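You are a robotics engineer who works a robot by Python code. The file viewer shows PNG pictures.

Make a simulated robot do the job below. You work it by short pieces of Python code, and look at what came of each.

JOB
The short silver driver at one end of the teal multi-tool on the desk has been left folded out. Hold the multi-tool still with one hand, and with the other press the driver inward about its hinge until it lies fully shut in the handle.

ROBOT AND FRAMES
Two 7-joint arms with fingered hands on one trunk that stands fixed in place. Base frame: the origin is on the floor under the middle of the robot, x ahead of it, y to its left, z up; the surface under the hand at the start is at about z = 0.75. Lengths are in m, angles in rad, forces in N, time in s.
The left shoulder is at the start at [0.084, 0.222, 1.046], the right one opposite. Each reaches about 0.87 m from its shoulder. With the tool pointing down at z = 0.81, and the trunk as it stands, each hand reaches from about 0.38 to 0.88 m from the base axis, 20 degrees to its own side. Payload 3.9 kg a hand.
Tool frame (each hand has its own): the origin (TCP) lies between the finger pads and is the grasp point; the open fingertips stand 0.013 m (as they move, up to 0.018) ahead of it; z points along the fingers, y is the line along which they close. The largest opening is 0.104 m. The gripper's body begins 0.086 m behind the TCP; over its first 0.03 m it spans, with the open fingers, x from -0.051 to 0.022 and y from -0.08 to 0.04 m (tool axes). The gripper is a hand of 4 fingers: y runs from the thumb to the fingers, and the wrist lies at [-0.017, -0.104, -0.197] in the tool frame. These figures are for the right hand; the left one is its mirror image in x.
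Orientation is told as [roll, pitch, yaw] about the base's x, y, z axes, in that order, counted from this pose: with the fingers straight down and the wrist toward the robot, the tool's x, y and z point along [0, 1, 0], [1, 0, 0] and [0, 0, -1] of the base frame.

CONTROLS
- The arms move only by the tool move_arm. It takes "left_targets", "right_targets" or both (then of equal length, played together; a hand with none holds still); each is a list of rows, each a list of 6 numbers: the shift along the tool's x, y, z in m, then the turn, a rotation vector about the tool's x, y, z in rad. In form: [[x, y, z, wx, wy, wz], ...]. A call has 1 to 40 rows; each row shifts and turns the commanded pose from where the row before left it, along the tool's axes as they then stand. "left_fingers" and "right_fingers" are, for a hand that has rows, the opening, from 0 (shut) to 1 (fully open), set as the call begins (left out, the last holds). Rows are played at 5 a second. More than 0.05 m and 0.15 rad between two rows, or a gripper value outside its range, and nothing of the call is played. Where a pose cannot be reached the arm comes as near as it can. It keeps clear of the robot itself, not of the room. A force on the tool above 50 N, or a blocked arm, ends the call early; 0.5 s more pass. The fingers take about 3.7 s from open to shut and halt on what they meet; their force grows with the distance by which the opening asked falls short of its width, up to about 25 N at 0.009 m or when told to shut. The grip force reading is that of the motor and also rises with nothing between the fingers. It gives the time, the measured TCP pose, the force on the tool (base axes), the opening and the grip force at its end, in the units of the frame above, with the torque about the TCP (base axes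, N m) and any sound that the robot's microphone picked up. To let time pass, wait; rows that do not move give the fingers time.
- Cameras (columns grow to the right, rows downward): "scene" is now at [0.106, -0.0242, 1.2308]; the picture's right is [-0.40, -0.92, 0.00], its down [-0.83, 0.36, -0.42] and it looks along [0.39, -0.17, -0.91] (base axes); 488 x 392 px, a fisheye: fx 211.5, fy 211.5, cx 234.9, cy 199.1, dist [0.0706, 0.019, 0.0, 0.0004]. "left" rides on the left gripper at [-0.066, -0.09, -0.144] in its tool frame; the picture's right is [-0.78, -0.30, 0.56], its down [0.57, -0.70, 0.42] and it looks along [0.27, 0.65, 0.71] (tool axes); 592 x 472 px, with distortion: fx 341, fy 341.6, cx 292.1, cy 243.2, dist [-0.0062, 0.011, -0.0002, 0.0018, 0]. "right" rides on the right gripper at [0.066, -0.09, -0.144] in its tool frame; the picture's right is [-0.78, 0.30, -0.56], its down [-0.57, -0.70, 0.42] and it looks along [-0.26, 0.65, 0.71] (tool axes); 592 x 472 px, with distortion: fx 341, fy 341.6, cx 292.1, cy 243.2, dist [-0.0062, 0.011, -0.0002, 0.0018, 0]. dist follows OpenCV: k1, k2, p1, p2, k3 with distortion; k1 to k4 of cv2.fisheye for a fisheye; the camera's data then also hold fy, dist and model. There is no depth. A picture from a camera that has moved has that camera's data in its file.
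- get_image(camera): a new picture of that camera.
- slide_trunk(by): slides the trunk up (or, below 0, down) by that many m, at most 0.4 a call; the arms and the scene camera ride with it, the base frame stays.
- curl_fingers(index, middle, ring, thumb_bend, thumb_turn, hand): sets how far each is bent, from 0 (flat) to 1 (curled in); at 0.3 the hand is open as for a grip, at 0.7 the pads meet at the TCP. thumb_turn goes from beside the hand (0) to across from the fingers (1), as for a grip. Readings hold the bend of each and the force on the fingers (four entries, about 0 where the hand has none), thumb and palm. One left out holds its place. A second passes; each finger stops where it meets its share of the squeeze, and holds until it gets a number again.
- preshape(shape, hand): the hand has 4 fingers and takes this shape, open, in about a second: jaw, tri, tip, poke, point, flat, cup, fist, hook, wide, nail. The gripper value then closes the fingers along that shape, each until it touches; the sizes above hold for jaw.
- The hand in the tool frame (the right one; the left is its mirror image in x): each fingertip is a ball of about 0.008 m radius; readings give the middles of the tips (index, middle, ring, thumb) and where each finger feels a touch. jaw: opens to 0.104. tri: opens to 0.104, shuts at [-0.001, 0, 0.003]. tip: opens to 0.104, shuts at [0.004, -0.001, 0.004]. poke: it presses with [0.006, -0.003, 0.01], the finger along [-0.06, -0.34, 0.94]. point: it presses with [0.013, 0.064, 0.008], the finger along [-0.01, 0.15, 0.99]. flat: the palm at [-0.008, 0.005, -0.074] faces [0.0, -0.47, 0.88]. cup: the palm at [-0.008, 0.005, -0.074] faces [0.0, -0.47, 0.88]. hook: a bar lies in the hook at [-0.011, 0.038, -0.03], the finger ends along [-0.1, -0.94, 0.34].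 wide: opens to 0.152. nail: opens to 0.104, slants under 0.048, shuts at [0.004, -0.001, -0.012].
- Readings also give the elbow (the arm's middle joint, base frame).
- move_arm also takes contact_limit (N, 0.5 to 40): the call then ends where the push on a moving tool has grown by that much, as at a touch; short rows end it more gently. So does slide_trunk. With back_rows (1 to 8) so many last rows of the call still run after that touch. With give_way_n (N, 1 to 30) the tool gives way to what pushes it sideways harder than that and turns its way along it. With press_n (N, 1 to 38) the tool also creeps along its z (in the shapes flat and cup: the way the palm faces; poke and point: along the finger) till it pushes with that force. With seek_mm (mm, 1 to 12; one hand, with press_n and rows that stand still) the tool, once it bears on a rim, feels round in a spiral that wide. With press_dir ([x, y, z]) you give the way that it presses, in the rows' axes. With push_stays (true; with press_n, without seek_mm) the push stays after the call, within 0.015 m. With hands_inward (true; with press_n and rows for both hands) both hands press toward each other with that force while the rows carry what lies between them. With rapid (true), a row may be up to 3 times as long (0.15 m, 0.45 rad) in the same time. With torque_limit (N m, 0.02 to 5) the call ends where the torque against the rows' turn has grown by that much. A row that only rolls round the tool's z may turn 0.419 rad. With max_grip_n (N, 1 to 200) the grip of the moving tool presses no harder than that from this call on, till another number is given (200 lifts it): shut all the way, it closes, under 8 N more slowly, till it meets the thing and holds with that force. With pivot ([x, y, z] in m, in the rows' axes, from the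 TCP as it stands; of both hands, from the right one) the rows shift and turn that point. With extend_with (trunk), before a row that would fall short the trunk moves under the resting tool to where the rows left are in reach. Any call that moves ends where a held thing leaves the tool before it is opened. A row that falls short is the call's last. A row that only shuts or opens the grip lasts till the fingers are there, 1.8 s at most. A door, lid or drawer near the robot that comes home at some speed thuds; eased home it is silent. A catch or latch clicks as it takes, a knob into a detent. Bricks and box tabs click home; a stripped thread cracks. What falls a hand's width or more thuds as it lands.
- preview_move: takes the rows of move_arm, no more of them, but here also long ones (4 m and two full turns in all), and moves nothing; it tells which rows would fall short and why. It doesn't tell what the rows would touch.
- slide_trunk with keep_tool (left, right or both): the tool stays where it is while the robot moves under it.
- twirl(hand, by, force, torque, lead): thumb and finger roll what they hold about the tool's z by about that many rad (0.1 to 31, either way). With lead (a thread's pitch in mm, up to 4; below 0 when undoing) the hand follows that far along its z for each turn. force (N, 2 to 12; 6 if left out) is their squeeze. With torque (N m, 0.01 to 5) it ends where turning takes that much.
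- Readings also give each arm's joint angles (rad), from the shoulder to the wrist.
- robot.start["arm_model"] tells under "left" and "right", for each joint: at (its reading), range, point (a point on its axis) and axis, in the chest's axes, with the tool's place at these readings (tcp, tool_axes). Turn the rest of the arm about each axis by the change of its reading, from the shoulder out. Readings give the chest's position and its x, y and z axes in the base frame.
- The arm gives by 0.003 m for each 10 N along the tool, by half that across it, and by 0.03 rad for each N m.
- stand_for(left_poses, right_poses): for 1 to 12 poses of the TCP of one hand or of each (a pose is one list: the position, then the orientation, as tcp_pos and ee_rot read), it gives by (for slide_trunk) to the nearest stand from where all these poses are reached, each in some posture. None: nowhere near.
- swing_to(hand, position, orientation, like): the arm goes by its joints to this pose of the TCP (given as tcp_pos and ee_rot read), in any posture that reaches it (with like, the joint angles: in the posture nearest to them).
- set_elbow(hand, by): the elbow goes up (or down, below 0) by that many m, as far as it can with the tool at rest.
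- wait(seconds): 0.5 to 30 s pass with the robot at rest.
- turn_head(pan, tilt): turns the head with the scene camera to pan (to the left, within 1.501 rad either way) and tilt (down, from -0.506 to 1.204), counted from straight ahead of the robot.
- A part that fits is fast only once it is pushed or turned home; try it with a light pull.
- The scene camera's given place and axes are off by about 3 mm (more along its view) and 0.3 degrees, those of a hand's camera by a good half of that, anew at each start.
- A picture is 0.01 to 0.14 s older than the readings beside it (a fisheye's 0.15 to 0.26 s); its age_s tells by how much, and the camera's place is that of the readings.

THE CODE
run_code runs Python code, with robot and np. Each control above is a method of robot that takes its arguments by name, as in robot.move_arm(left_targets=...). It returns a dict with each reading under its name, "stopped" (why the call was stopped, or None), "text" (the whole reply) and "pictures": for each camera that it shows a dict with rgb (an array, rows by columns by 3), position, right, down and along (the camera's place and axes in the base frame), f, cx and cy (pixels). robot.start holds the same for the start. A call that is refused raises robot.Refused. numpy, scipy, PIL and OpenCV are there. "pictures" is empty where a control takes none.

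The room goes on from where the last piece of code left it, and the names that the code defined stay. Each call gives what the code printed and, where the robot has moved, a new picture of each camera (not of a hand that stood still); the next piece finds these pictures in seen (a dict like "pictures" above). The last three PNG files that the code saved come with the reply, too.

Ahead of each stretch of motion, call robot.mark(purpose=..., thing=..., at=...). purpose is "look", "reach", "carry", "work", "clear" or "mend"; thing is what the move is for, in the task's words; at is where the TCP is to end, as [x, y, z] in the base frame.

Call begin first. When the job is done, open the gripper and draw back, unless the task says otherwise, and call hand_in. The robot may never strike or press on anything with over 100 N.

Request:
begin()

```text
The code runs in /workdir/runs/start0.
t: 0.0
left_tcp_pos: [0.5321, 0.2891, 1.0346]
left_ee_rot: [0.001, -0.001, -0.001]
left_wrist_force: [-0.6, -0.2, 0.5]
left_torque: [0.01, -0.01, 0.02]
left_width: 0.1036
left_grip_force: 0.1
left_shape: jaw
left_bend: [0.3, 0.3, 0.3, 0.3, 0.98]
left_finger forces: [0.0, 0.1, 0.0, 0.1, 0.1, 0.0]
left_fingertips: [[-0.0118, 0.0594, 0.0033], [0.0111, 0.0601, 0.0045], [0.0352, 0.06, 0.0003], [-0.0001, -0.0602, 0.0005]]
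left_joint angles: [0.73, 0.909, 0.026, 2.143, 0.969, -2.009, 0.646]
left_elbow: [0.2641, 0.4258, 0.9423]
right_tcp_pos: [0.5398, -0.2812, 1.0343]
right_ee_rot: [0.001, 0.0, 0.0]
right_wrist_force: [-0.8, -0.4, -0.7]
right_torque: [-0.01, 0.02, 0.01]
right_width: 0.1039
right_grip_force: 0.0
right_shape: jaw
right_bend: [0.3, 0.3, 0.3, 0.3, 0.98]
right_finger forces: [0.0, 0.1, 0.0, 0.0, 0.0, 0.1]
right_fingertips: [[0.0125, 0.0588, 0.0036], [-0.0116, 0.0605, 0.0041], [-0.0353, 0.0596, 0.0003], [0.0, -0.0599, 0.0015]]
right_joint angles: [1.026, 1.592, -0.51, 1.791, -1.63, 1.419, -2.634]
right_elbow: [0.1818, -0.4897, 1.1067]
trunk travel left (down, up): [-0.493, 0.447]
chest position: [-0.0003, -0.0007, 1.0408]
chest axes: [[1.0, 0.0, -0.0002], [0.0, 1.0, 0.0], [0.0002, 0.0, 1.0]]
head pan, tilt: [-0.408, 1.133]
at 0 s; pictures: scene, right, left
```

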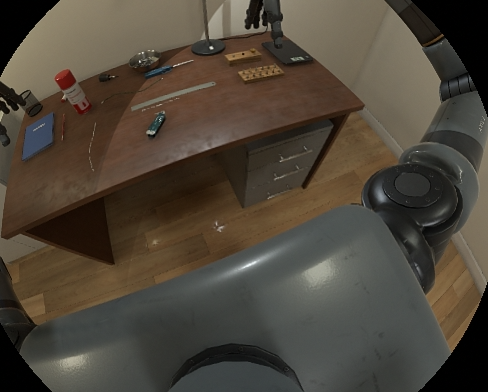

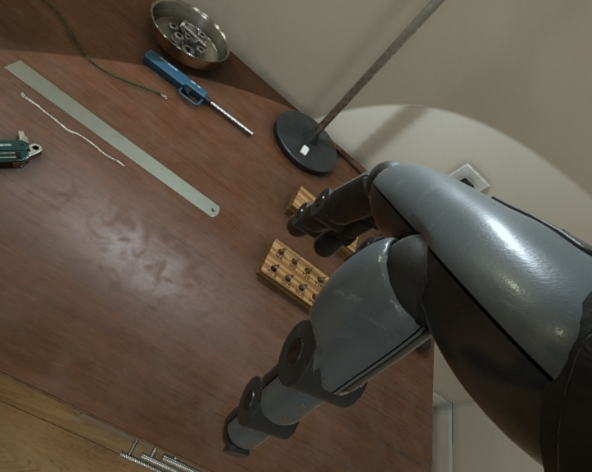

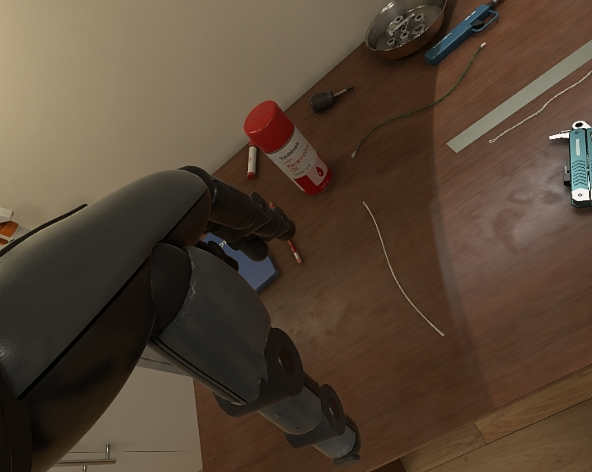

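```python
import cv2, os
from PIL import Image
from scipy.spatial.transform import Rotation as Rot
print(os.getcwd())
S=robot.start
print(S.keys())
for k,p in S['pictures'].items():
    print(k,{a:(b if a!='rgb' else b.shape) for a,b in p.items()})
print(S['arm_model'])
def crop(p,x0,y0,x1,y1,s,name):
    im=Image.fromarray(p['rgb'][y0:y1,x0:x1]).resize(((x1-x0)*s,(y1-y0)*s),Image.BICUBIC); im.save(name)
P=S['pictures']
crop(P['scene'],126,95,186,150,14,'a.png')
crop(P['left'],522,105,592,220,9,'b.png')
crop(P['right'],0,115,70,185,12,'c.png')
```

```text
/workdir/runs/start0
dict_keys(['stopped', 'text', 't', 'left_tcp_pos', 'left_ee_rot', 'left_wrist_force', 'left_torque', 'left_width', 'left_grip_force', 'left_shape', 'left_bend', 'left_finger forces', 'left_fingertips', 'left_joint angles', 'left_elbow', 'right_tcp_pos', 'right_ee_rot', 'right_wrist_force', 'right_torque', 'right_width', 'right_grip_force', 'right_shape', 'right_bend', 'right_finger forces', 'right_fingertips', 'right_joint angles', 'right_elbow', 'trunk travel left (down, up)', 'chest position', 'chest axes', 'head pan, tilt', 'pictures', 'arm_model'])
scene {'position': array([ 0.106 , -0.0242,  1.2308]), 'right': array([-3.967e-01, -9.179e-01,  1.000e-04]), 'down': array([-0.8314,  0.3593, -0.4239]), 'along': array([ 0.3891, -0.1682, -0.9057]), 'f': 211.5, 'cx': 234.9, 'cy': 199.1, 'fy': 211.5, 'dist': array([0.0706, 0.019 , 0.    , 0.0004]), 'model': 'fisheye', 'age_s': 0.255, 'rgb': (392, 488, 3)}
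right {'position': array([ 0.4495, -0.2164,  1.1778]), 'right': array([ 0.2965, -0.776 ,  0.5567]), 'down': array([-0.7014, -0.5725, -0.4245]), 'along': array([ 0.6481, -0.2646, -0.7141]), 'f': 341.0, 'cx': 292.1, 'cy': 243.2, 'fy': 341.6, 'dist': array([-0.0062,  0.011 , -0.0002,  0.0018,  0.    ]), 'model': 'radial', 'age_s': 0.092, 'rgb': (472, 592, 3)}
left {'position': array([0.4424, 0.2224, 1.1778]), 'right': array([-0.2957, -0.7758, -0.5573]), 'down': array([-0.7002,  0.5729, -0.4259]), 'along': array([ 0.6497,  0.2644, -0.7127]), 'f': 341.0, 'cx': 292.1, 'cy': 243.2, 'fy': 341.6, 'dist': array([-0.0062,  0.011 , -0.0002,  0.0018,  0.    ]), 'model': 'radial', 'age_s': 0.084, 'rgb': (472, 592, 3)}
{'left': {'at': [0.7292, 0.90844, 0.02566, 2.14274, 0.96848, -2.00852, 0.64542], 'range': [[-1.15192, 2.96706], [-0.40143, 2.56563], [-2.56563, 2.56563], [0.03491, 2.51327], [-2.86234, 2.86234], [-2.00713, 2.00713], [-3.00197, 3.00197]], 'point': [[0.0698, 0.1536, 0.0001], [0.0835, 0.2215, 0.0051], [0.1309, 0.2846, -0.031], [0.2635, 0.4264, -0.0956], [0.3243, 0.3823, -0.0111], [0.4286, 0.3052, 0.1906], [0.4617, 0.3052, 0.1467]], 'axis': [[0.0, -0.9553, -0.2955], [0.7456, -0.1969, 0.6366], [-0.5467, -0.7269, 0.4156], [0.3999, -0.6627, -0.6331], [-0.3227, 0.5447, -0.774], [-0.4803, -0.7989, -0.362], [-0.6019, 0.0, 0.7986]], 'slides': [False, False, False, False, False, False, False], 'tcp': [0.5331, 0.2884, -0.006], 'tool_axes': [[-0.0001, 1.0, 0.0], [1.0, 0.0001, 0.0001], [0.0001, 0.0, -1.0]]}, 'right': {'at': [1.0266, 1.59157, -0.50946, 1.79141, -1.62944, 1.41895, -2.63423], 'range': [[-1.15192, 2.96706], [-0.40143, 2.56563], [-2.56563, 2.56563], [0.03491, 2.51327], [-2.86234, 2.86234], [-2.00713, 2.00713], [-3.00197, 3.00197]], 'point': [[0.0698, -0.1535, 0.0001], [0.0874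, -0.2201, 0.0096], [0.1079, -0.3034, 0.0224], [0.181, -0.4896, 0.0655], [0.2786, -0.4632, 0.1162], [0.4356, -0.298, 0.1906], [0.4686, -0.298, 0.1467]], 'axis': [[0.0, -0.9553, 0.2955], [-0.5176, -0.2528, -0.8174], [0.2358, -0.9605, 0.1478], [-0.4657, 0.0218, 0.8847], [0.7807, 0.4809, 0.399], [-0.3888, 0.8737, -0.2924], [0.6017, 0.0004, -0.7987]], 'slides': [False, False, False, False, False, False, False], 'tcp': [0.54, -0.2811, -0.0059], 'tool_axes': [[-0.0008, 1.0, -0.0001], [1.0, 0.0008, -0.0001], [-0.0001, -0.0001, -1.0]]}}
at 0 s; pictures: a.png, b.png, c.png
```

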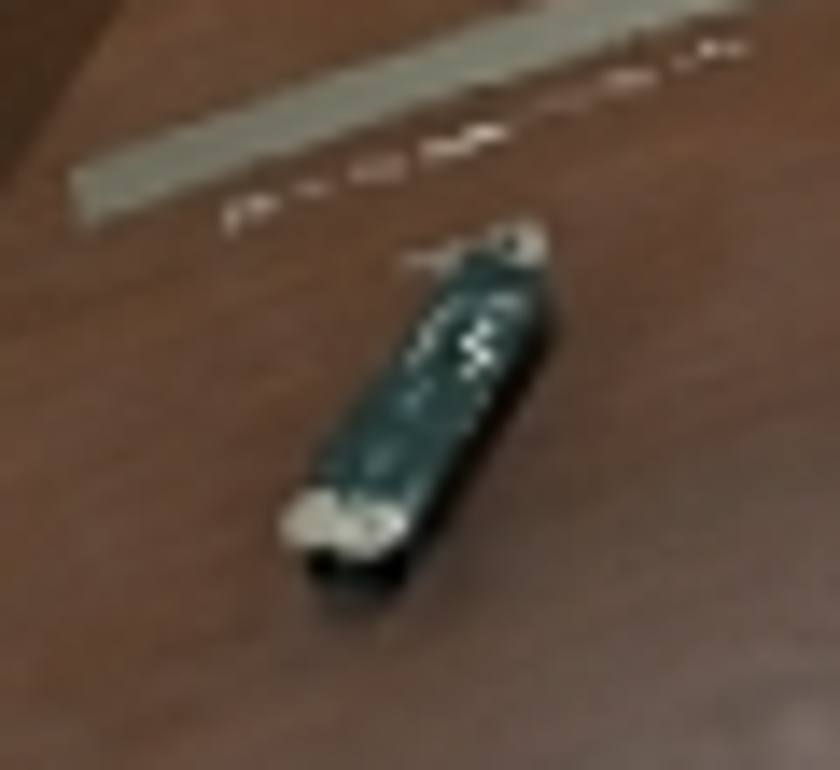

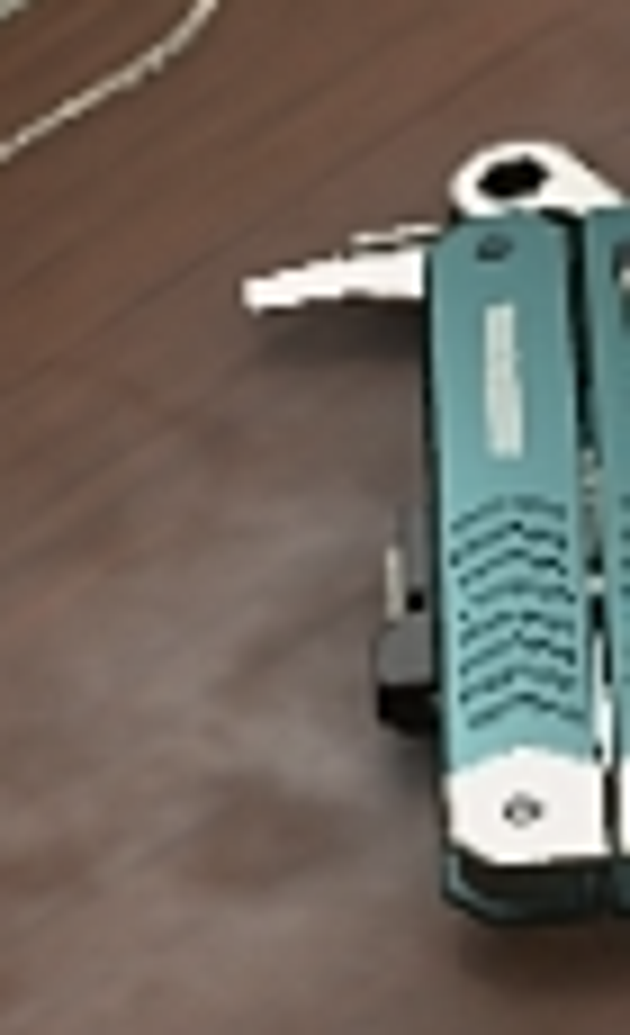

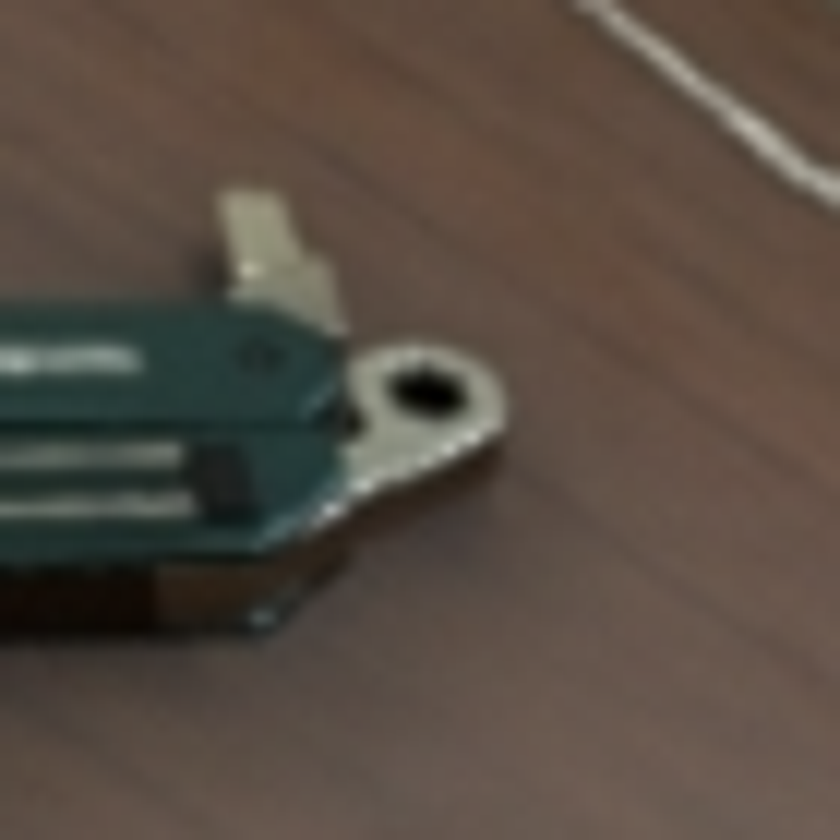

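```python
np.set_printoptions(precision=4,suppress=True,linewidth=150)
def Kof(p): return np.array([[p['f'],0,p['cx']],[0,p['fy'],p['cy']],[0,0,1.]])
def Rof(p): return np.stack([p['right'],p['down'],p['along']],1)
def ray(p,u,v):
    pt=np.array([[[u,v]]],float)
    if p['model']=='fisheye': n=cv2.fisheye.undistortPoints(pt,Kof(p),np.array(p['dist'],float))[0,0]
    else: n=cv2.undistortPoints(pt,Kof(p),np.array(p['dist'],float))[0,0]
    d=Rof(p)@np.array([n[0],n[1],1.]); return np.array(p['position']),d/np.linalg.norm(d)
def proj(p,X):
    X=np.atleast_2d(np.array(X,float)); C=(X-p['position'])@Rof(p)
    if p['model']=='fisheye': uv=cv2.fisheye.projectPoints(C[:,None],np.zeros(3),np.zeros(3),Kof(p),np.array(p['dist'],float))[0]
    else: uv=cv2.projectPoints(C,np.zeros(3),np.zeros(3),Kof(p),np.array(p['dist'],float))[0]
    return uv.reshape(-1,2)
def onz(p,u,v,z):
    o,d=ray(p,u,v); return o+d*(z-o[2])/d[2]
def tri(*obs):
    A=np.zeros((3,3));b=np.zeros(3)
    for p,u,v in obs:
        o,d=ray(p,u,v);M=np.eye(3)-np.outer(d,d);A+=M;b+=M@o
    X=np.linalg.solve(A,b)
    return X,[np.round(proj(p,X)[0]-[u,v],2) for p,u,v in obs]
L0,R0,S0=P['left'],P['right'],P['scene']
cl=lambda x,y:(L0,522+(x+.5)/9-.5,105+(y+.5)/9-.5)
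cr=lambda x,y:(R0,(x+.5)/12-.5,115+(y+.5)/12-.5)
cs=lambda x,y:(S0,126+(x+.5)/14-.5,95+(y+.5)/14-.5)
print('hole',tri(cl(514,177),cr(425,391)),tri(cl(514,177),cr(425,391),cs(510,243)))
print('hinge',tri(cl(493,247),cr(259,354)))
print('tip',tri(cl(245,290),cr(250,192)))
print('ruler hole', onz(R0,213.5,210.5,0.75))
print('ruler corner', tri((L0,446.5,143),(R0,20,60)), tri((L0,456.5,152),(R0,4.5,67.5)))
print('string end', tri((L0,490,141),(R0,22,94)))
def ortho(p,cx,cy,z,half=0.08,res=0.0002,grid=True):
    n=int(2*half/res)
    ii,jj=np.mgrid[0:n,0:n]
    X=np.stack([cx+half-ii*res,cy+half-jj*res,np.full(ii.shape,z)],-1).reshape(-1,3)
    uv=proj(p,X).reshape(n,n,2).astype(np.float32)
    im=cv2.remap(p['rgb'],uv[...,0],uv[...,1],cv2.INTER_CUBIC)
    im=np.ascontiguousarray(im)
    if grid:
        for x in np.arange(np.ceil((cx-half)*100),(cx+half)*100):
            r=int(round((cx+half-x/100)/res)); cv2.line(im,(0,r),(12,r),(255,255,0),1); cv2.putText(im,'%.2f'%(x/100),(14,r+4),0,0.4,(255,255,0),1)
            for y in np.arange(np.ceil((cy-half)*100),(cy+half)*100):
                c=int(round((cy+half-y/100)/res)); cv2.circle(im,(c,r),1,(255,255,0),-1)
        for y in np.arange(np.ceil((cy-half)*100),(cy+half)*100):
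            c=int(round((cy+half-y/100)/res)); cv2.putText(im,'%.2f'%(y/100),(c-14,12),0,0.4,(255,255,0),1)
    return im
```

```text
hole (array([ 0.707 , -0.0156,  0.7561]), [array([-0.22, -0.2 ]), array([-0.21,  0.26])]) (array([ 0.707 , -0.0154,  0.7562]), [array([-0.39, -0.1 ]), array([-0.4 ,  0.11]), array([ 0.11, -0.03])])
hinge (array([ 0.6984, -0.0056,  0.7586]), [array([-0.28, -0.26]), array([-0.26,  0.32])])
tip (array([0.7181, 0.0113, 0.7517]), [array([-0.06, -0.04]), array([-0.06,  0.09])])
ruler hole [ 0.7946 -0.2327  0.75  ]
ruler corner (array([0.815 , 0.0913, 0.7446]), [array([-0.17, -0.17]), array([-0.18,  0.26])]) (array([0.7903, 0.0913, 0.7433]), [array([-0.06, -0.03]), array([-0.06,  0.1 ])])
string end (array([0.771 , 0.0525, 0.7439]), [array([-0.  ,  0.04]), array([0.  , 0.02])])
at 0 s; pictures: none, as the robot has not moved
```

```python
for n,p in (('a',L0),('b',R0),('c',S0)):
    Image.fromarray(ortho(p,0.665,0.0,0.7586)).save(n+'.png')
```

```text
at 0 s; pictures: a.png, b.png, c.png
```

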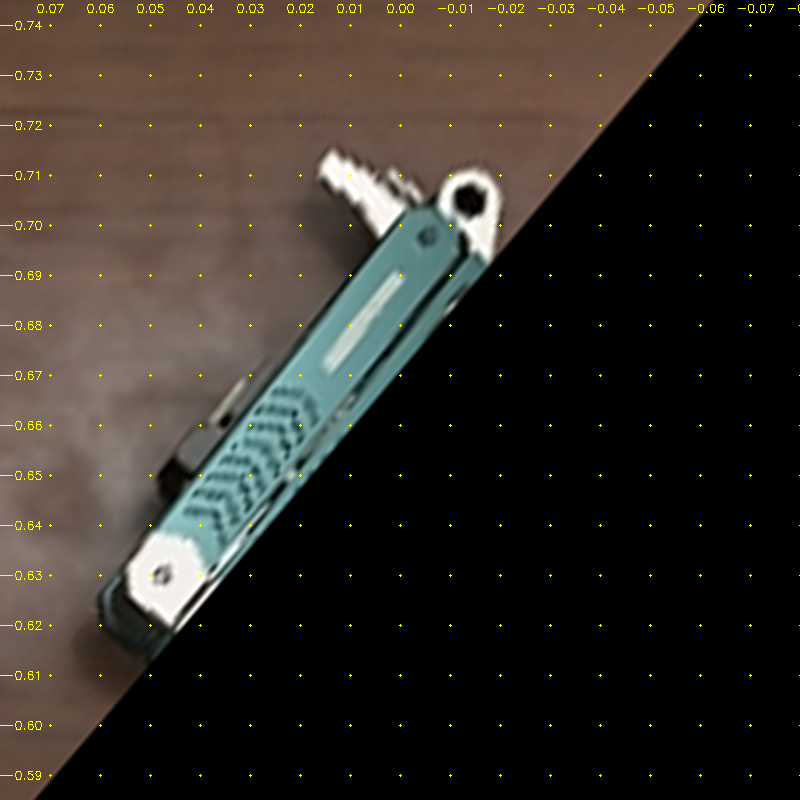

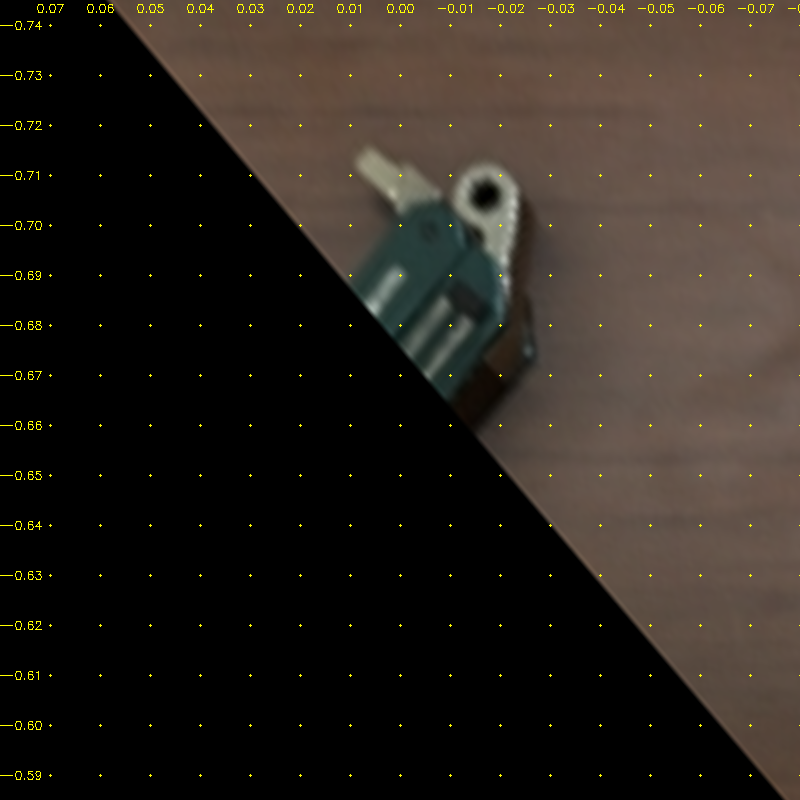

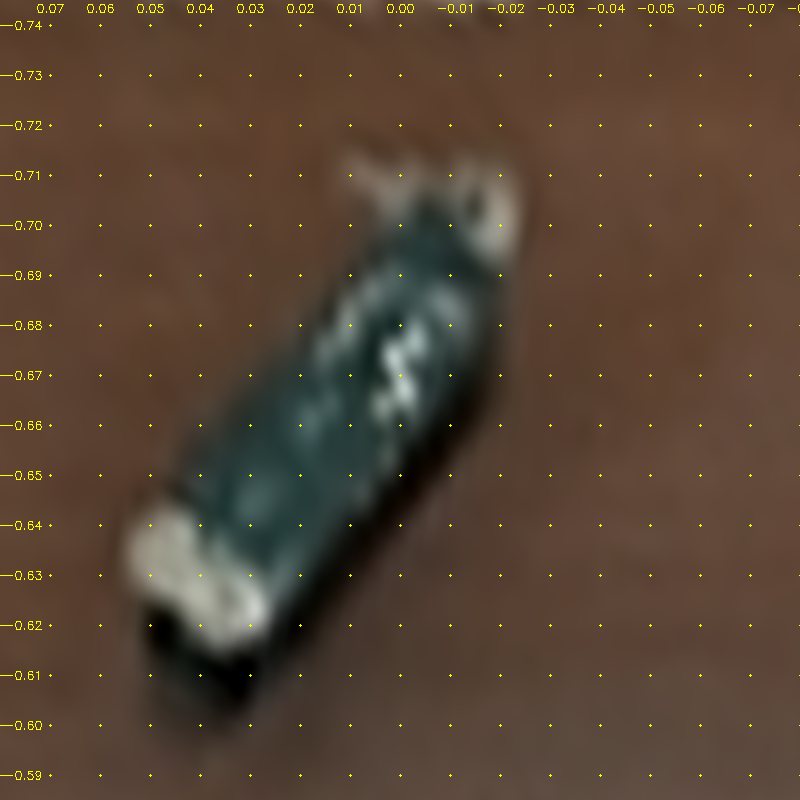

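```python
print('can bottom',onz(L0,315,180,0.743),'can top',tri((L0,263,116),(S0,63,74)))
print('desk edge',onz(L0,592,365,0.743),onz(L0,400,462,0.743),onz(R0,0,373,0.743))
print('lamp',onz(R0,306,143,0.76),'blocks',onz(R0,262,275,0.75))
R_0=np.array([[0,1,0],[1,0,0],[0,0,-1.]]).T
def Rm(rpy): return Rot.from_euler('xyz',rpy).as_matrix()@R_0
def rpy_of(R): return Rot.from_matrix(R@R_0.T).as_euler('xyz')
H=np.array([0.6984,-0.0056,0.0]); a=np.array([0.630-0.6984,0.0475+0.0056,0]); a/=np.linalg.norm(a); n=np.array([a[1],-a[0],0]); ez=np.array([0,0,1.])
print(a,n,np.degrees(np.arctan2(n[1],n[0])))
def W(s,t,z): return H+s*a+t*n+z*ez
def ST(X): X=np.array(X); return np.array([(X-H)@a,(X-H)@n,X[2]])
def rotv(ax,deg): return Rot.from_rotvec(np.array(ax)*np.radians(deg)).as_matrix()
def rows_from(poses,p0,R0_):
    rows=[];p,R=np.array(p0),R0_
    for q,Q in poses:
        rows.append(list(R.T@(q-p))+list(Rot.from_matrix(R.T@Q).as_rotvec())); p,R=q,Q
    return [[float(x) for x in r] for r in rows]
def interp(p0,Ra,p1,Rb,N,ease=True):
    out=[];rv=Rot.from_matrix(Ra.T@Rb).as_rotvec()
    for i in range(1,N+1):
        u=i/N
        if ease: u=0.5*u+0.5*(0.5-0.5*np.cos(np.pi*u))
        out.append((p0+(p1-p0)*u,Ra@Rot.from_rotvec(rv*u).as_matrix()))
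    return out
last=S
def pose(h,r=None):
    r=r or last
    return np.array(r[h+'_tcp_pos']),Rm(r[h+'_ee_rot'])
yawn=np.degrees(np.arctan2(n[1],n[0]))
RR=rotv(n,-8)@rotv(ez,yawn)@R_0
print('right z axis',RR[:,2], RR[:,2]@a)
pr,Rr=pose('right'); pl,Rl=pose('left')
print(robot.preview_move(right_targets=rows_from(interp(pr,Rr,W(0.075,-0.008,0.84),RR,8)+[(W(0.075,-0.008,0.757),RR)],pr,Rr))['text'])
tipL=np.array([-0.013,0.063,0.0])
def RL_of(yaw,pitch,roll):
    # yaw about z; pitch: raises the wrist; roll: leans the hand to its ring side
    return rotv(ez,yaw)@rotv([1,0,0],-roll)@rotv([0,1,0],pitch)@R_0
for yaw,pit,rol in [(-38,0,40),(-50,0,30),(-60,0,25),(-50,10,30),(-70,0,15)]:
    Q=RL_of(yaw,pit,rol); q=W(-0.02,0.021,0.753)-Q@tipL
    print(yaw,pit,rol,'wrist',q+Q@[0.017,-0.104,-0.197],robot.preview_move(left_targets=rows_from(interp(pl,Rl,q+[0,0,0.05],Q,8)+[(q,Q)],pl,Rl))['text'])
```

```text
can bottom [0.9343 0.2913 0.743 ] can top (array([0.936 , 0.2837, 0.9119]), [array([-0.15, -0.68]), array([-0.01,  0.3 ])])
desk edge [0.4886 0.155  0.743 ] [0.4829 0.3672 0.743 ] [ 0.4903 -0.1574  0.743 ]
lamp [ 1.0876 -0.3108  0.76  ] blocks [ 0.7461 -0.3493  0.75  ]
[-0.7899  0.6132  0.    ] [0.6132 0.7899 0.    ] 52.17724585085502
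right z axis [ 0.1099 -0.0853 -0.9903] -0.1391731009600654
right hand would fall short: row 7, 8, 9 (row 7: joint 7 at its end (1 is at the shoulder); short by 0.027 m and 0.07 rad; another posture of the arm reaches the last pose; with extend_with the robot looks for a place from which the rows are in reach)
right fingertips at the last pose, as now bent (base frame): [[0.661, 0.088, 0.752], [0.68, 0.074, 0.754], [0.698, 0.059, 0.762], [0.597, -0.014, 0.756]]
-38 0 40 wrist [0.6876 0.2194 0.8846] every row is in reach
left fingertips at the last pose, as now bent (base frame): [[0.724, -0.001, 0.75], [0.735, 0.012, 0.734], [0.748, 0.029, 0.722], [0.637, 0.081, 0.744]]
-50 0 30 wrist [0.7151 0.2067 0.9086] every row is in reach
left fingertips at the last pose, as now bent (base frame): [[0.725, 0.001, 0.75], [0.741, 0.012, 0.738], [0.758, 0.027, 0.729], [0.657, 0.099, 0.746]]
-60 0 25 wrist [0.7392 0.1986 0.9189] left hand would fall short: row 8, 9 (row 8: the arm is stretched; short by 0.011 m and 0.035 rad; no clear posture reaches the last pose from here; it does with the tool turned by [0.262, -0.454, 0.0] rad about the base axes; with extend_with the robot looks for a place from which the rows are in reach)
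left fingertips at the last pose, as now bent (base frame): [[0.726, 0.001, 0.75], [0.744, 0.011, 0.739], [0.764, 0.022, 0.733], [0.677, 0.11, 0.747]]
-50 10 30 wrist [0.7487 0.1869 0.9311] left hand would fall short: row 8, 9 (row 8: the arm is stretched; short by 0.019 m and 0.052 rad; no clear posture reaches the last pose from here; it does with the tool turned by [0.297, -0.419, -0.087] rad about the base axes; with extend_with the robot looks for a place from which the rows are in reach)
left fingertips at the last pose, as now bent (base frame): [[0.725, 0.001, 0.751], [0.74, 0.013, 0.738], [0.758, 0.027, 0.73], [0.666, 0.105, 0.764]]
-70 0 15 wrist [0.7451 0.183  0.9355] left hand would fall short: row 8, 9 (row 8: the arm is stretched; short by 0.016 m and 0.052 rad; no clear posture reaches the last pose from here; it does with the tool turned by [0.175, -0.489, 0.0] rad about the base axes; with extend_with the robot looks for a place from which the rows are in reach)
left fingertips at the last pose, as now bent (base frame): [[0.727, 0.002, 0.75], [0.748, 0.008, 0.743], [0.771, 0.017, 0.74], [0.698, 0.118, 0.748]]
at 0 s; pictures: scene
```

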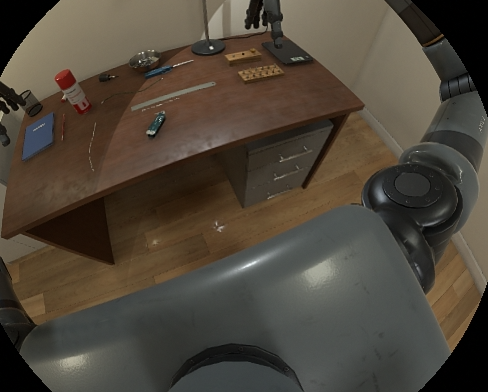

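```python
from scipy.optimize import least_squares
AM=S['arm_model']
def fk(h,q,chest=None):
    m=AM[h]; chest=np.array(last['chest position'] if chest is None else chest)
    R=np.eye(3);p=np.zeros(3);pts=[]
    for i in range(7):
        ax=np.array(m['axis'][i]);pt=np.array(m['point'][i])
        pts.append(R@pt+p+chest)
        Ri=Rot.from_rotvec(ax/np.linalg.norm(ax)*(q[i]-m['at'][i])).as_matrix()
        p=p+R@(pt-Ri@pt);R=R@Ri
    return R@np.array(m['tcp'])+p+chest,R@np.array(m['tool_axes']).T,np.array(pts)
def ik(h,p,R,q0,elz=None,chest=None):
    def f(q):
        pp,RR_,pts=fk(h,q,chest)
        r=list(pp-p)+list(0.3*Rot.from_matrix(R.T@RR_).as_rotvec())
        if elz is not None: r.append(0.1*(pts[3][2]-elz))
        return np.array(r+list(1e-4*(q-np.array(q0))))
    s=least_squares(f,q0); return s.x,np.linalg.norm(s.fun[:6])
qr=S['right_joint angles']; ql=S['left_joint angles']
for lean in (0,8,15):
  for z in (0.84,0.757):
    RR=rotv(n,-lean)@rotv(ez,yawn)@R_0
    q=qr
    for elz in (1.2,1.15,1.1,1.05,1.0,0.95,0.9,0.85):
        q,e=ik('right',W(0.075,-0.008,z),RR,q,elz)
        print(lean,z,elz,q,round(e,4),fk('right',q)[2][3])
```

```text
0 0.84 1.2 [ 2.0629  0.6265 -2.3876  1.415  -0.0328  0.3491 -4.0043] 0.0 [ 0.345  -0.2514  1.1999]
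0 0.84 1.15 [ 1.8301  0.7341 -1.9984  1.2928 -0.7515  0.5207 -3.5455] 0.0 [ 0.3571 -0.2915  1.15  ]
0 0.84 1.1 [ 1.6091  0.7619 -1.6261  1.2492 -1.1665  0.7005 -3.3741] 0.0 [ 0.362  -0.3125  1.1   ]
0 0.84 1.05 [ 1.4056  0.7291 -1.2853  1.2322 -1.4651  0.8737 -3.3182] 0.0 [ 0.3623 -0.3196  1.05  ]
0 0.84 1.0 [ 1.224   0.6435 -0.9675  1.2274 -1.724   1.0441 -3.3232] 0.0 [ 0.3585 -0.3142  1.    ]
0 0.84 0.95 [ 1.0652  0.503  -0.6575  1.2334 -1.987   1.2182 -3.3766] 0.0 [ 0.3499 -0.2942  0.95  ]
0 0.84 0.9 [ 0.9258  0.2801 -0.3171  1.2586 -2.3106  1.4089 -3.4975] 0.0 [ 0.3339 -0.2516  0.9   ]
0 0.84 0.85 [ 0.8315 -0.1646  0.1963  1.3479 -2.8784  1.6261 -3.8143] 0.0001 [ 0.2974 -0.1485  0.8631]
0 0.757 1.2 [ 2.1741  0.2114 -2.7256  1.5546  1.5609  0.348  -5.2139] 0.0001 [ 0.3381 -0.1368  1.1948]
0 0.757 1.15 [ 1.8952  0.5578 -2.3786  1.3844  0.0979  0.2171 -4.1954] 0.0 [ 0.3658 -0.2463  1.1501]
0 0.757 1.1 [ 1.6699  0.6585 -1.9908  1.227  -0.8049  0.4168 -3.5777] 0.0 [ 0.3701 -0.285   1.1   ]
0 0.757 1.05 [ 1.4532  0.686  -1.6087  1.1846 -1.2601  0.6083 -3.3995] 0.0 [ 0.367 -0.306  1.05 ]
0 0.757 1.0 [ 1.2516  0.6519 -1.2606  1.1729 -1.5717  0.7864 -3.3616] 0.0 [ 0.3589 -0.3129  1.    ]
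0 0.757 0.95 [ 1.0687  0.5613 -0.9318  1.1735 -1.841   0.9594 -3.3906] 0.0 [ 0.3464 -0.3059  0.95  ]
0 0.757 0.9 [ 0.9039  0.4054 -0.5988  1.1865 -2.1227  1.1371 -3.4753] 0.0 [ 0.3283 -0.2817  0.9   ]
0 0.757 0.85 [ 0.7499  0.1149 -0.179   1.2289 -2.5207  1.3445 -3.6672] 0.0 [ 0.2981 -0.2216  0.85  ]
8 0.84 1.2 [ 2.0544  0.6432 -2.2944  1.3985 -0.5517  0.3267 -3.6033] 0.0 [ 0.3446 -0.2544  1.1999]
8 0.84 1.15 [ 1.8198  0.7406 -1.8962  1.3304 -1.1396  0.545  -3.2842] 0.0 [ 0.3569 -0.2924  1.15  ]
8 0.84 1.1 [ 1.6014  0.7625 -1.5513  1.3159 -1.4555  0.7314 -3.207 ] 0.0 [ 0.362  -0.3126  1.1   ]
8 0.84 1.05 [ 1.4012  0.7281 -1.2412  1.3133 -1.6903  0.9002 -3.2077] 0.0 [ 0.3622 -0.3198  1.05  ]
8 0.84 1.0 [ 1.2219  0.6453 -0.9541  1.3166 -1.902   1.0604 -3.2506] 0.0 [ 0.3582 -0.3149  1.    ]
8 0.84 0.95 [ 1.063   0.5131 -0.6775  1.327  -2.122   1.2189 -3.3308] 0.0 [ 0.3492 -0.2968  0.95  ]
8 0.84 0.9 [ 0.9203  0.3115 -0.3853  1.3512 -2.3898  1.3839 -3.4657] 0.0 [ 0.3328 -0.2591  0.9   ]
8 0.84 0.85 [ 0.7808 -0.1905  0.1363  1.4443 -2.9739  1.5934 -3.8531] 0.0 [ 0.2858 -0.143   0.8529]
8 0.757 1.2 [ 1.9986  0.5044 -2.4367  1.5625  0.6278 -0.0171 -4.704 ] 0.0003 [ 0.3588 -0.224   1.1746]
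8 0.757 1.15 [ 1.8889  0.5644 -2.2919  1.3309 -0.6189  0.2139 -3.5912] 0.0 [ 0.3658 -0.2464  1.1501]
8 0.757 1.1 [ 1.6592  0.6633 -1.8781  1.2642 -1.2827  0.4566 -3.2353] 0.0 [ 0.3701 -0.2852  1.1   ]
8 0.757 1.05 [ 1.4454  0.6872 -1.5342  1.2583 -1.5925  0.6453 -3.1919] 0.0 [ 0.3669 -0.3064  1.05  ]
8 0.757 1.0 [ 1.2471  0.6537 -1.2242  1.2617 -1.8204  0.8118 -3.2245] 0.0 [ 0.3586 -0.3137  1.    ]
8 0.757 0.95 [ 1.0657  0.5685 -0.9319  1.2697 -2.0297  0.9685 -3.2975] 0.0 [ 0.3457 -0.308   0.95  ]
8 0.757 0.9 [ 0.8998  0.4255 -0.6403  1.2852 -2.2553  1.1239 -3.4111] 0.0 [ 0.327  -0.2867  0.9   ]
8 0.757 0.85 [ 0.7411  0.1797 -0.3011  1.3192 -2.5591  1.2909 -3.6038] 0.0 [ 0.2975 -0.2373  0.85  ]
15 0.84 1.2 [ 2.0474  0.6446 -2.1921  1.3948 -1.0397  0.3721 -3.2169] 0.0 [ 0.3448 -0.2529  1.2   ]
15 0.84 1.15 [ 1.8137  0.7366 -1.8193  1.3763 -1.4487  0.5967 -3.0773] 0.0 [ 0.3574 -0.2906  1.15  ]
15 0.84 1.1 [ 1.5984  0.7556 -1.5034  1.3777 -1.6849  0.7764 -3.0759] 0.0 [ 0.3626 -0.3107  1.1   ]
15 0.84 1.05 [ 1.4009  0.7219 -1.2181  1.3827 -1.8734  0.9353 -3.1196] 0.0 [ 0.3628 -0.3182  1.05  ]
15 0.84 1.0 [ 1.2228  0.643  -0.9538  1.3903 -2.0517  1.0831 -3.1916] 0.0 [ 0.3584 -0.3143  1.    ]
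15 0.84 0.95 [ 1.0631  0.5186 -0.701   1.403  -2.2416  1.2259 -3.2926] 0.0 [ 0.3489 -0.2979  0.95  ]
15 0.84 0.9 [ 0.9171  0.3332 -0.4407  1.4263 -2.472   1.3687 -3.4393] 0.0 [ 0.332  -0.2641  0.9   ]
15 0.84 0.85 [ 0.7663 -0.0279 -0.0776  1.4857 -2.8693  1.5245 -3.734 ] 0.0 [ 0.2945 -0.183   0.85  ]
15 0.757 1.2 [ 2.0548  0.4397 -2.5192  1.5052  0.0217 -0.0308 -4.0826] 0.0002 [ 0.3545 -0.2034  1.1845]
15 0.757 1.15 [ 1.8817  0.5606 -2.1638  1.3177 -1.2866  0.3044 -3.0356] 0.0 [ 0.3662 -0.243   1.15  ]
15 0.757 1.1 [ 1.6538  0.6573 -1.7989  1.3173 -1.6421  0.5273 -2.9814] 0.0 [ 0.3706 -0.2829  1.1   ]
15 0.757 1.05 [ 1.4434  0.6799 -1.4916  1.3261 -1.8492  0.699  -3.0327] 0.0 [ 0.3675 -0.3043  1.05  ]
15 0.757 1.0 [ 1.2474  0.6489 -1.2097  1.3356 -2.0213  0.849  -3.115 ] 0.0 [ 0.3591 -0.3125  1.    ]
15 0.757 0.95 [ 1.0663  0.5697 -0.9426  1.3468 -2.1905  0.988  -3.2203] 0.0 [ 0.3456 -0.3082  0.95  ]
15 0.757 0.9 [ 0.8986  0.4374 -0.6783  1.3631 -2.3788  1.1221 -3.356 ] 0.0 [ 0.3262 -0.2894  0.9   ]
15 0.757 0.85 [ 0.7356  0.2191 -0.3842  1.3925 -2.6274  1.2581 -3.5551] 0.0 [ 0.2966 -0.2467  0.85  ]
at 0 s; pictures: none, as the robot has not moved
```

```python
for yaw,lean in [(52,15),(47,15),(45,12),(44,15),(47,20),(42,10)]:
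    RR=rotv(n,-lean)@rotv(ez,yaw)@R_0
    g=W(0.075,-0.008,0.757); hv=g-RR[:,2]*0.05
    t=robot.preview_move(right_targets=rows_from(interp(pr,Rr,hv,RR,10)+[(g,RR)],pr,Rr))['text']
    print(yaw,lean,ik('right',hv,RR,qr,1.1)[0][6],ik('right',g,RR,qr,1.08)[0][6],t)
robot.mark(purpose='reach',thing='teal multi-tool',at=[float(x) for x in W(0.075,-0.008,0.757)])
last=robot.preshape(shape='tri',hand='right')
robot.mark(purpose='reach',thing='short silver driver',at=[0.68,0.06,0.80])
last=robot.preshape(shape='point',hand='left')
print(last['text'])
```

```text
52 15 -2.977745024583979 -2.989737858353732 every row is in reach
right fingertips at the last pose, as now bent (base frame): [[0.662, 0.087, 0.751], [0.68, 0.074, 0.756], [0.697, 0.06, 0.766], [0.598, -0.013, 0.756]]
47 15 -2.8091904387844076 -2.8034138872576086 every row is in reach
right fingertips at the last pose, as now bent (base frame): [[0.666, 0.085, 0.752], [0.683, 0.07, 0.757], [0.699, 0.054, 0.767], [0.594, -0.01, 0.755]]
45 12 -2.8116705643582125 -2.8032098247592154 every row is in reach
right fingertips at the last pose, as now bent (base frame): [[0.668, 0.084, 0.753], [0.685, 0.068, 0.757], [0.7, 0.051, 0.766], [0.592, -0.009, 0.754]]
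44 15 -2.71318905515056 -2.69857904541957 every row is in reach
right fingertips at the last pose, as now bent (base frame): [[0.669, 0.083, 0.753], [0.685, 0.067, 0.758], [0.7, 0.05, 0.768], [0.592, -0.008, 0.754]]
47 20 -2.7071398014872203 -2.6970149160121717 every row is in reach
right fingertips at the last pose, as now bent (base frame): [[0.667, 0.084, 0.752], [0.683, 0.07, 0.759], [0.698, 0.055, 0.771], [0.594, -0.011, 0.754]]
42 10 -2.7596289537333236 -2.744185023147747 every row is in reach
right fingertips at the last pose, as now bent (base frame): [[0.67, 0.082, 0.754], [0.686, 0.066, 0.757], [0.701, 0.048, 0.765], [0.59, -0.007, 0.754]]
t: 2.5
left_tcp_pos: [0.532, 0.2891, 1.0347]
left_ee_rot: [0.001, -0.001, -0.001]
left_wrist_force: [0.0, -1.0, 0.2]
left_torque: [-0.02, -0.02, -0.02]
left_width: 0.0
left_grip_force: 0.1
left_shape: point
left_bend: [0.28, 0.98, 0.98, 0.94, 0.84]
left_finger forces: [0.1, 0.0, 0.0, 0.1, 0.1, 0.0]
left_fingertips: [[-0.0129, 0.0642, -0.0003], [0.011, -0.0076, -0.0533], [0.0302, -0.01, -0.0583], [-0.021, 0.031, -0.0248]]
left_joint angles: [0.73, 0.909, 0.026, 2.143, 0.969, -2.009, 0.646]
left_elbow: [0.2641, 0.4258, 0.9423]
right_tcp_pos: [0.5397, -0.2812, 1.0343]
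right_ee_rot: [0.001, 0.0, 0.0]
right_wrist_force: [0.4, 0.4, -0.2]
right_torque: [0.03, -0.05, 0.03]
right_width: 0.1039
right_grip_force: 0.0
right_shape: tri
right_bend: [0.3, 0.3, 0.95, 0.3, 0.98]
right_finger forces: [0.0, 0.0, 0.0, 0.0, 0.1, 0.0]
right_fingertips: [[0.0125, 0.0588, 0.0036], [-0.0116, 0.0605, 0.0041], [-0.0296, -0.0075, -0.0547], [0.0, -0.0599, 0.0015]]
right_joint angles: [1.026, 1.592, -0.51, 1.791, -1.63, 1.419, -2.634]
right_elbow: [0.1818, -0.4897, 1.1067]
trunk travel left (down, up): [-0.493, 0.447]
chest position: [-0.0004, -0.0007, 1.0408]
chest axes: [[1.0, 0.0, -0.0001], [0.0, 1.0, 0.0], [0.0001, 0.0, 1.0]]
head pan, tilt: [-0.408, 1.133]
at 2 s; pictures: scene, left
```

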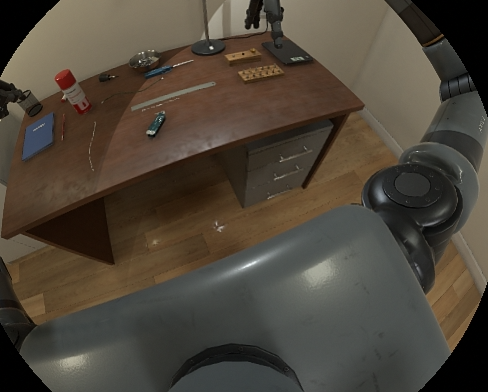

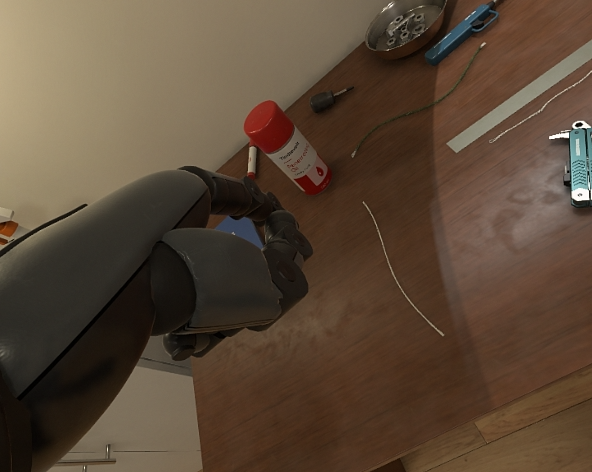

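```python
def chain(pts,rs,k=6):
    out=[]
    for i in range(len(pts)-1):
        for u in np.linspace(0,1,k):
            out.append(list(np.array(pts[i])*(1-u)+np.array(pts[i+1])*u)+[rs[i]*(1-u)+rs[i+1]*u])
    return out
fdir=np.array([0,.88,.47])
def body(): # right hand
    o=[]
    for x in (0.012,-0.011,-0.037):
        k=np.array([x,0.029,-0.075]); o+=chain([k,k-0.10*fdir],[0.014,0.016],10)
    o+=chain([[-0.017,-0.06,-0.139],[-0.017,-0.104,-0.197]],[0.04,0.05])
    o+=[[0.066,-0.09,-0.144,0.03],[0.071,-0.103,-0.158,0.03]]
    return o
def mir(o): o=np.array(o,float).copy(); o[:,0]*=-1; return o
ringc=chain([[-0.035,0.0275,-0.0756],[-0.033,0.012,-0.034],[-0.031,-0.012,-0.038],[-0.03,-0.01,-0.058]],[.012,.011,.01,.008])
midc=chain([[-0.011,0.031,-0.0737],[-0.011,0.015,-0.031],[-0.011,-0.009,-0.035],[-0.011,-0.0076,-0.0533]],[.012,.011,.01,.008])
Lidx=mir(chain([[0.013,0.0275,-0.0756],[0.013,0.052,-0.04],[0.0129,0.0642,-0.0003]],[.012,.011,.008]))
Lth=mir(chain([[0.008,-0.03,-0.095],[0.012,-0.018,-0.06],[0.017,0.005,-0.035],[0.021,0.031,-0.025]],[.018,.014,.012,.009]))
Lrest=mir(body()+ringc+midc)
LM=np.vstack([Lidx,Lth,Lrest])
RMod=np.array(body()+ringc+chain([[0.013,0.0275,-0.0756],[0.011,0.038,-0.033],[0.008,0.023,0.004]],[.012,.011,.008])+chain([[-0.011,0.031,-0.0737],[-0.011,0.042,-0.032],[-0.011,0.027,0.004]],[.012,.011,.008])+chain([[0.008,-0.03,-0.095],[0.004,-0.042,-0.058],[0.002,-0.038,-0.022],[0,-0.023,0.003]],[.018,.014,.012,.009]))
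def place(M,p,R): return np.c_[M[:,:3]@R.T+p,M[:,3]]
def gap(A,B): return (np.linalg.norm(A[:,None,:3]-B[None,:,:3],axis=2)-A[:,None,3]-B[None,:,3]).min()
tipL=np.array(last['left_fingertips'][0])
RR=rotv(n,-13)@rotv(ez,48)@R_0
RW=place(RMod,W(0.075,-0.008,0.757),RR)
for yaw,pit,rol in [(-38,0,40),(-38,-10,40),(-38,0,50),(-45,0,40),(-45,-10,40),(-50,-10,35),(-55,-10,30),(-55,-15,30),(-60,-15,25),(-70,-20,15),(-80,-25,5),(-60,-20,30),(-30,0,50),(-30,10,50),(-45,-10,50)]:
    Q=RL_of(yaw,pit,rol); q=W(0.02,0.014,0.753)-Q@tipL; q0=W(-0.022,0.02,0.753)-Q@tipL
    w=q0+Q@[0.017,-0.104,-0.197]; X=place(np.vstack([Lth,Lrest]),q,Q)
    jq,e=ik('left',q0,Q,ql,0.95)
    print((yaw,pit,rol),'gaps',np.array([gap(place(m,q,Q),RW) for m in (Lidx,Lth,Lrest)]),'desk %.3f'%((X[:,2]-X[:,3]).min()-0.743),'reach %.3f'%np.linalg.norm(w-[0.084,0.222,1.046]),'fdir',ST(H+Q@[0.01,0.15,0.99]).round(2),jq.round(2))
im=last['pictures'] and None
pic=seen['left']; im=np.ascontiguousarray(pic['rgb'].copy()); pl,Rl=pose('left')
X=place(np.vstack([Lidx,Lth,mir(ringc+midc)]),pl,Rl)
for x in X:
    uv=proj(pic,x[:3])[0]; d=(x[:3]-pic['position'])@pic['along']
    cv2.circle(im,(int(uv[0]),int(uv[1])),int(341*x[3]/d),(0,255,0),1)
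Image.fromarray(im).resize((1184,944)).save('a.png')
```

```text
(-38, 0, 40) gaps [ 0.0083 -0.017   0.0092] desk -0.005 reach 0.625 fdir [-0.15 -0.63 -0.76] [ 1.07  0.52 -0.81  0.87  1.89 -1.08 -0.22]
(-38, -10, 40) gaps [-0.0019 -0.0189  0.0027] desk -0.012 reach 0.596 fdir [-0.32 -0.6  -0.73] [ 1.02  0.69 -0.99  1.13  2.07 -0.75 -0.21]
(-38, 0, 50) gaps [ 0.0125 -0.0146  0.0131] desk -0.014 reach 0.645 fdir [-0.15 -0.75 -0.64] [ 1.11  0.3  -0.38  0.49  1.66 -1.31 -0.37]
(-45, 0, 40) gaps [ 0.0136 -0.0145  0.014 ] desk -0.005 reach 0.651 fdir [-0.07 -0.64 -0.76] [ 1.19  0.26 -0.31  0.41  1.47 -1.35 -0.5 ]
(-45, -10, 40) gaps [ 0.0041 -0.0156  0.0088] desk -0.012 reach 0.622 fdir [-0.24 -0.64 -0.73] [ 1.06  0.57 -0.9   0.87  2.1  -0.97 -0.41]
(-50, -10, 35) gaps [ 0.0057 -0.0151  0.0098] desk -0.008 reach 0.632 fdir [-0.2  -0.59 -0.78] [ 1.08  0.49 -0.79  0.77  1.96 -1.08 -0.51]
(-55, -10, 30) gaps [ 0.0071 -0.0135  0.0105] desk -0.003 reach 0.640 fdir [-0.17 -0.54 -0.83] [ 1.1   0.38 -0.58  0.64  1.72 -1.21 -0.63]
(-55, -15, 30) gaps [ 0.0026 -0.0136  0.0068] desk -0.007 reach 0.630 fdir [-0.25 -0.55 -0.8 ] [ 1.08  0.51 -0.83  0.79  2.02 -1.03 -0.64]
(-60, -15, 25) gaps [ 0.0037 -0.0113  0.0074] desk -0.003 reach 0.638 fdir [-0.23 -0.5  -0.84] [ 1.1   0.41 -0.65  0.66  1.84 -1.15 -0.77]
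(-70, -20, 15) gaps [ 0.0015 -0.0069  0.0057] desk -0.002 reach 0.650 fdir [-0.29 -0.44 -0.85] [ 1.17  0.25 -0.24  0.4   1.5  -1.28 -1.14]
(-80, -25, 5) gaps [ 0.0002 -0.0012  0.0061] desk -0.002 reach 0.669 fdir [-0.37 -0.42 -0.83] [ 1.17  0.26 -0.22  0.37  1.57 -1.3  -1.43]
(-60, -20, 30) gaps [ 0.003  -0.0111  0.0083] desk -0.014 reach 0.640 fdir [-0.28 -0.58 -0.77] [ 1.1   0.41 -0.69  0.58  2.01 -1.13 -0.83]
(-30, 0, 50) gaps [ 0.0056 -0.0184  0.0065] desk -0.014 reach 0.613 fdir [-0.25 -0.72 -0.64] [ 1.05  0.62 -0.94  0.96  2.14 -0.91 -0.14]
(-30, 10, 50) gaps [ 0.0154 -0.0167  0.0105] desk -0.009 reach 0.649 fdir [-0.08 -0.76 -0.65] [ 1.16  0.25 -0.25  0.42  1.46 -1.38 -0.28]
(-45, -10, 50) gaps [ 0.0098 -0.0126  0.0147] desk -0.021 reach 0.641 fdir [-0.23 -0.75 -0.62] [ 1.1   0.41 -0.72  0.54  2.1  -1.17 -0.49]
at 2 s; pictures: a.png
```

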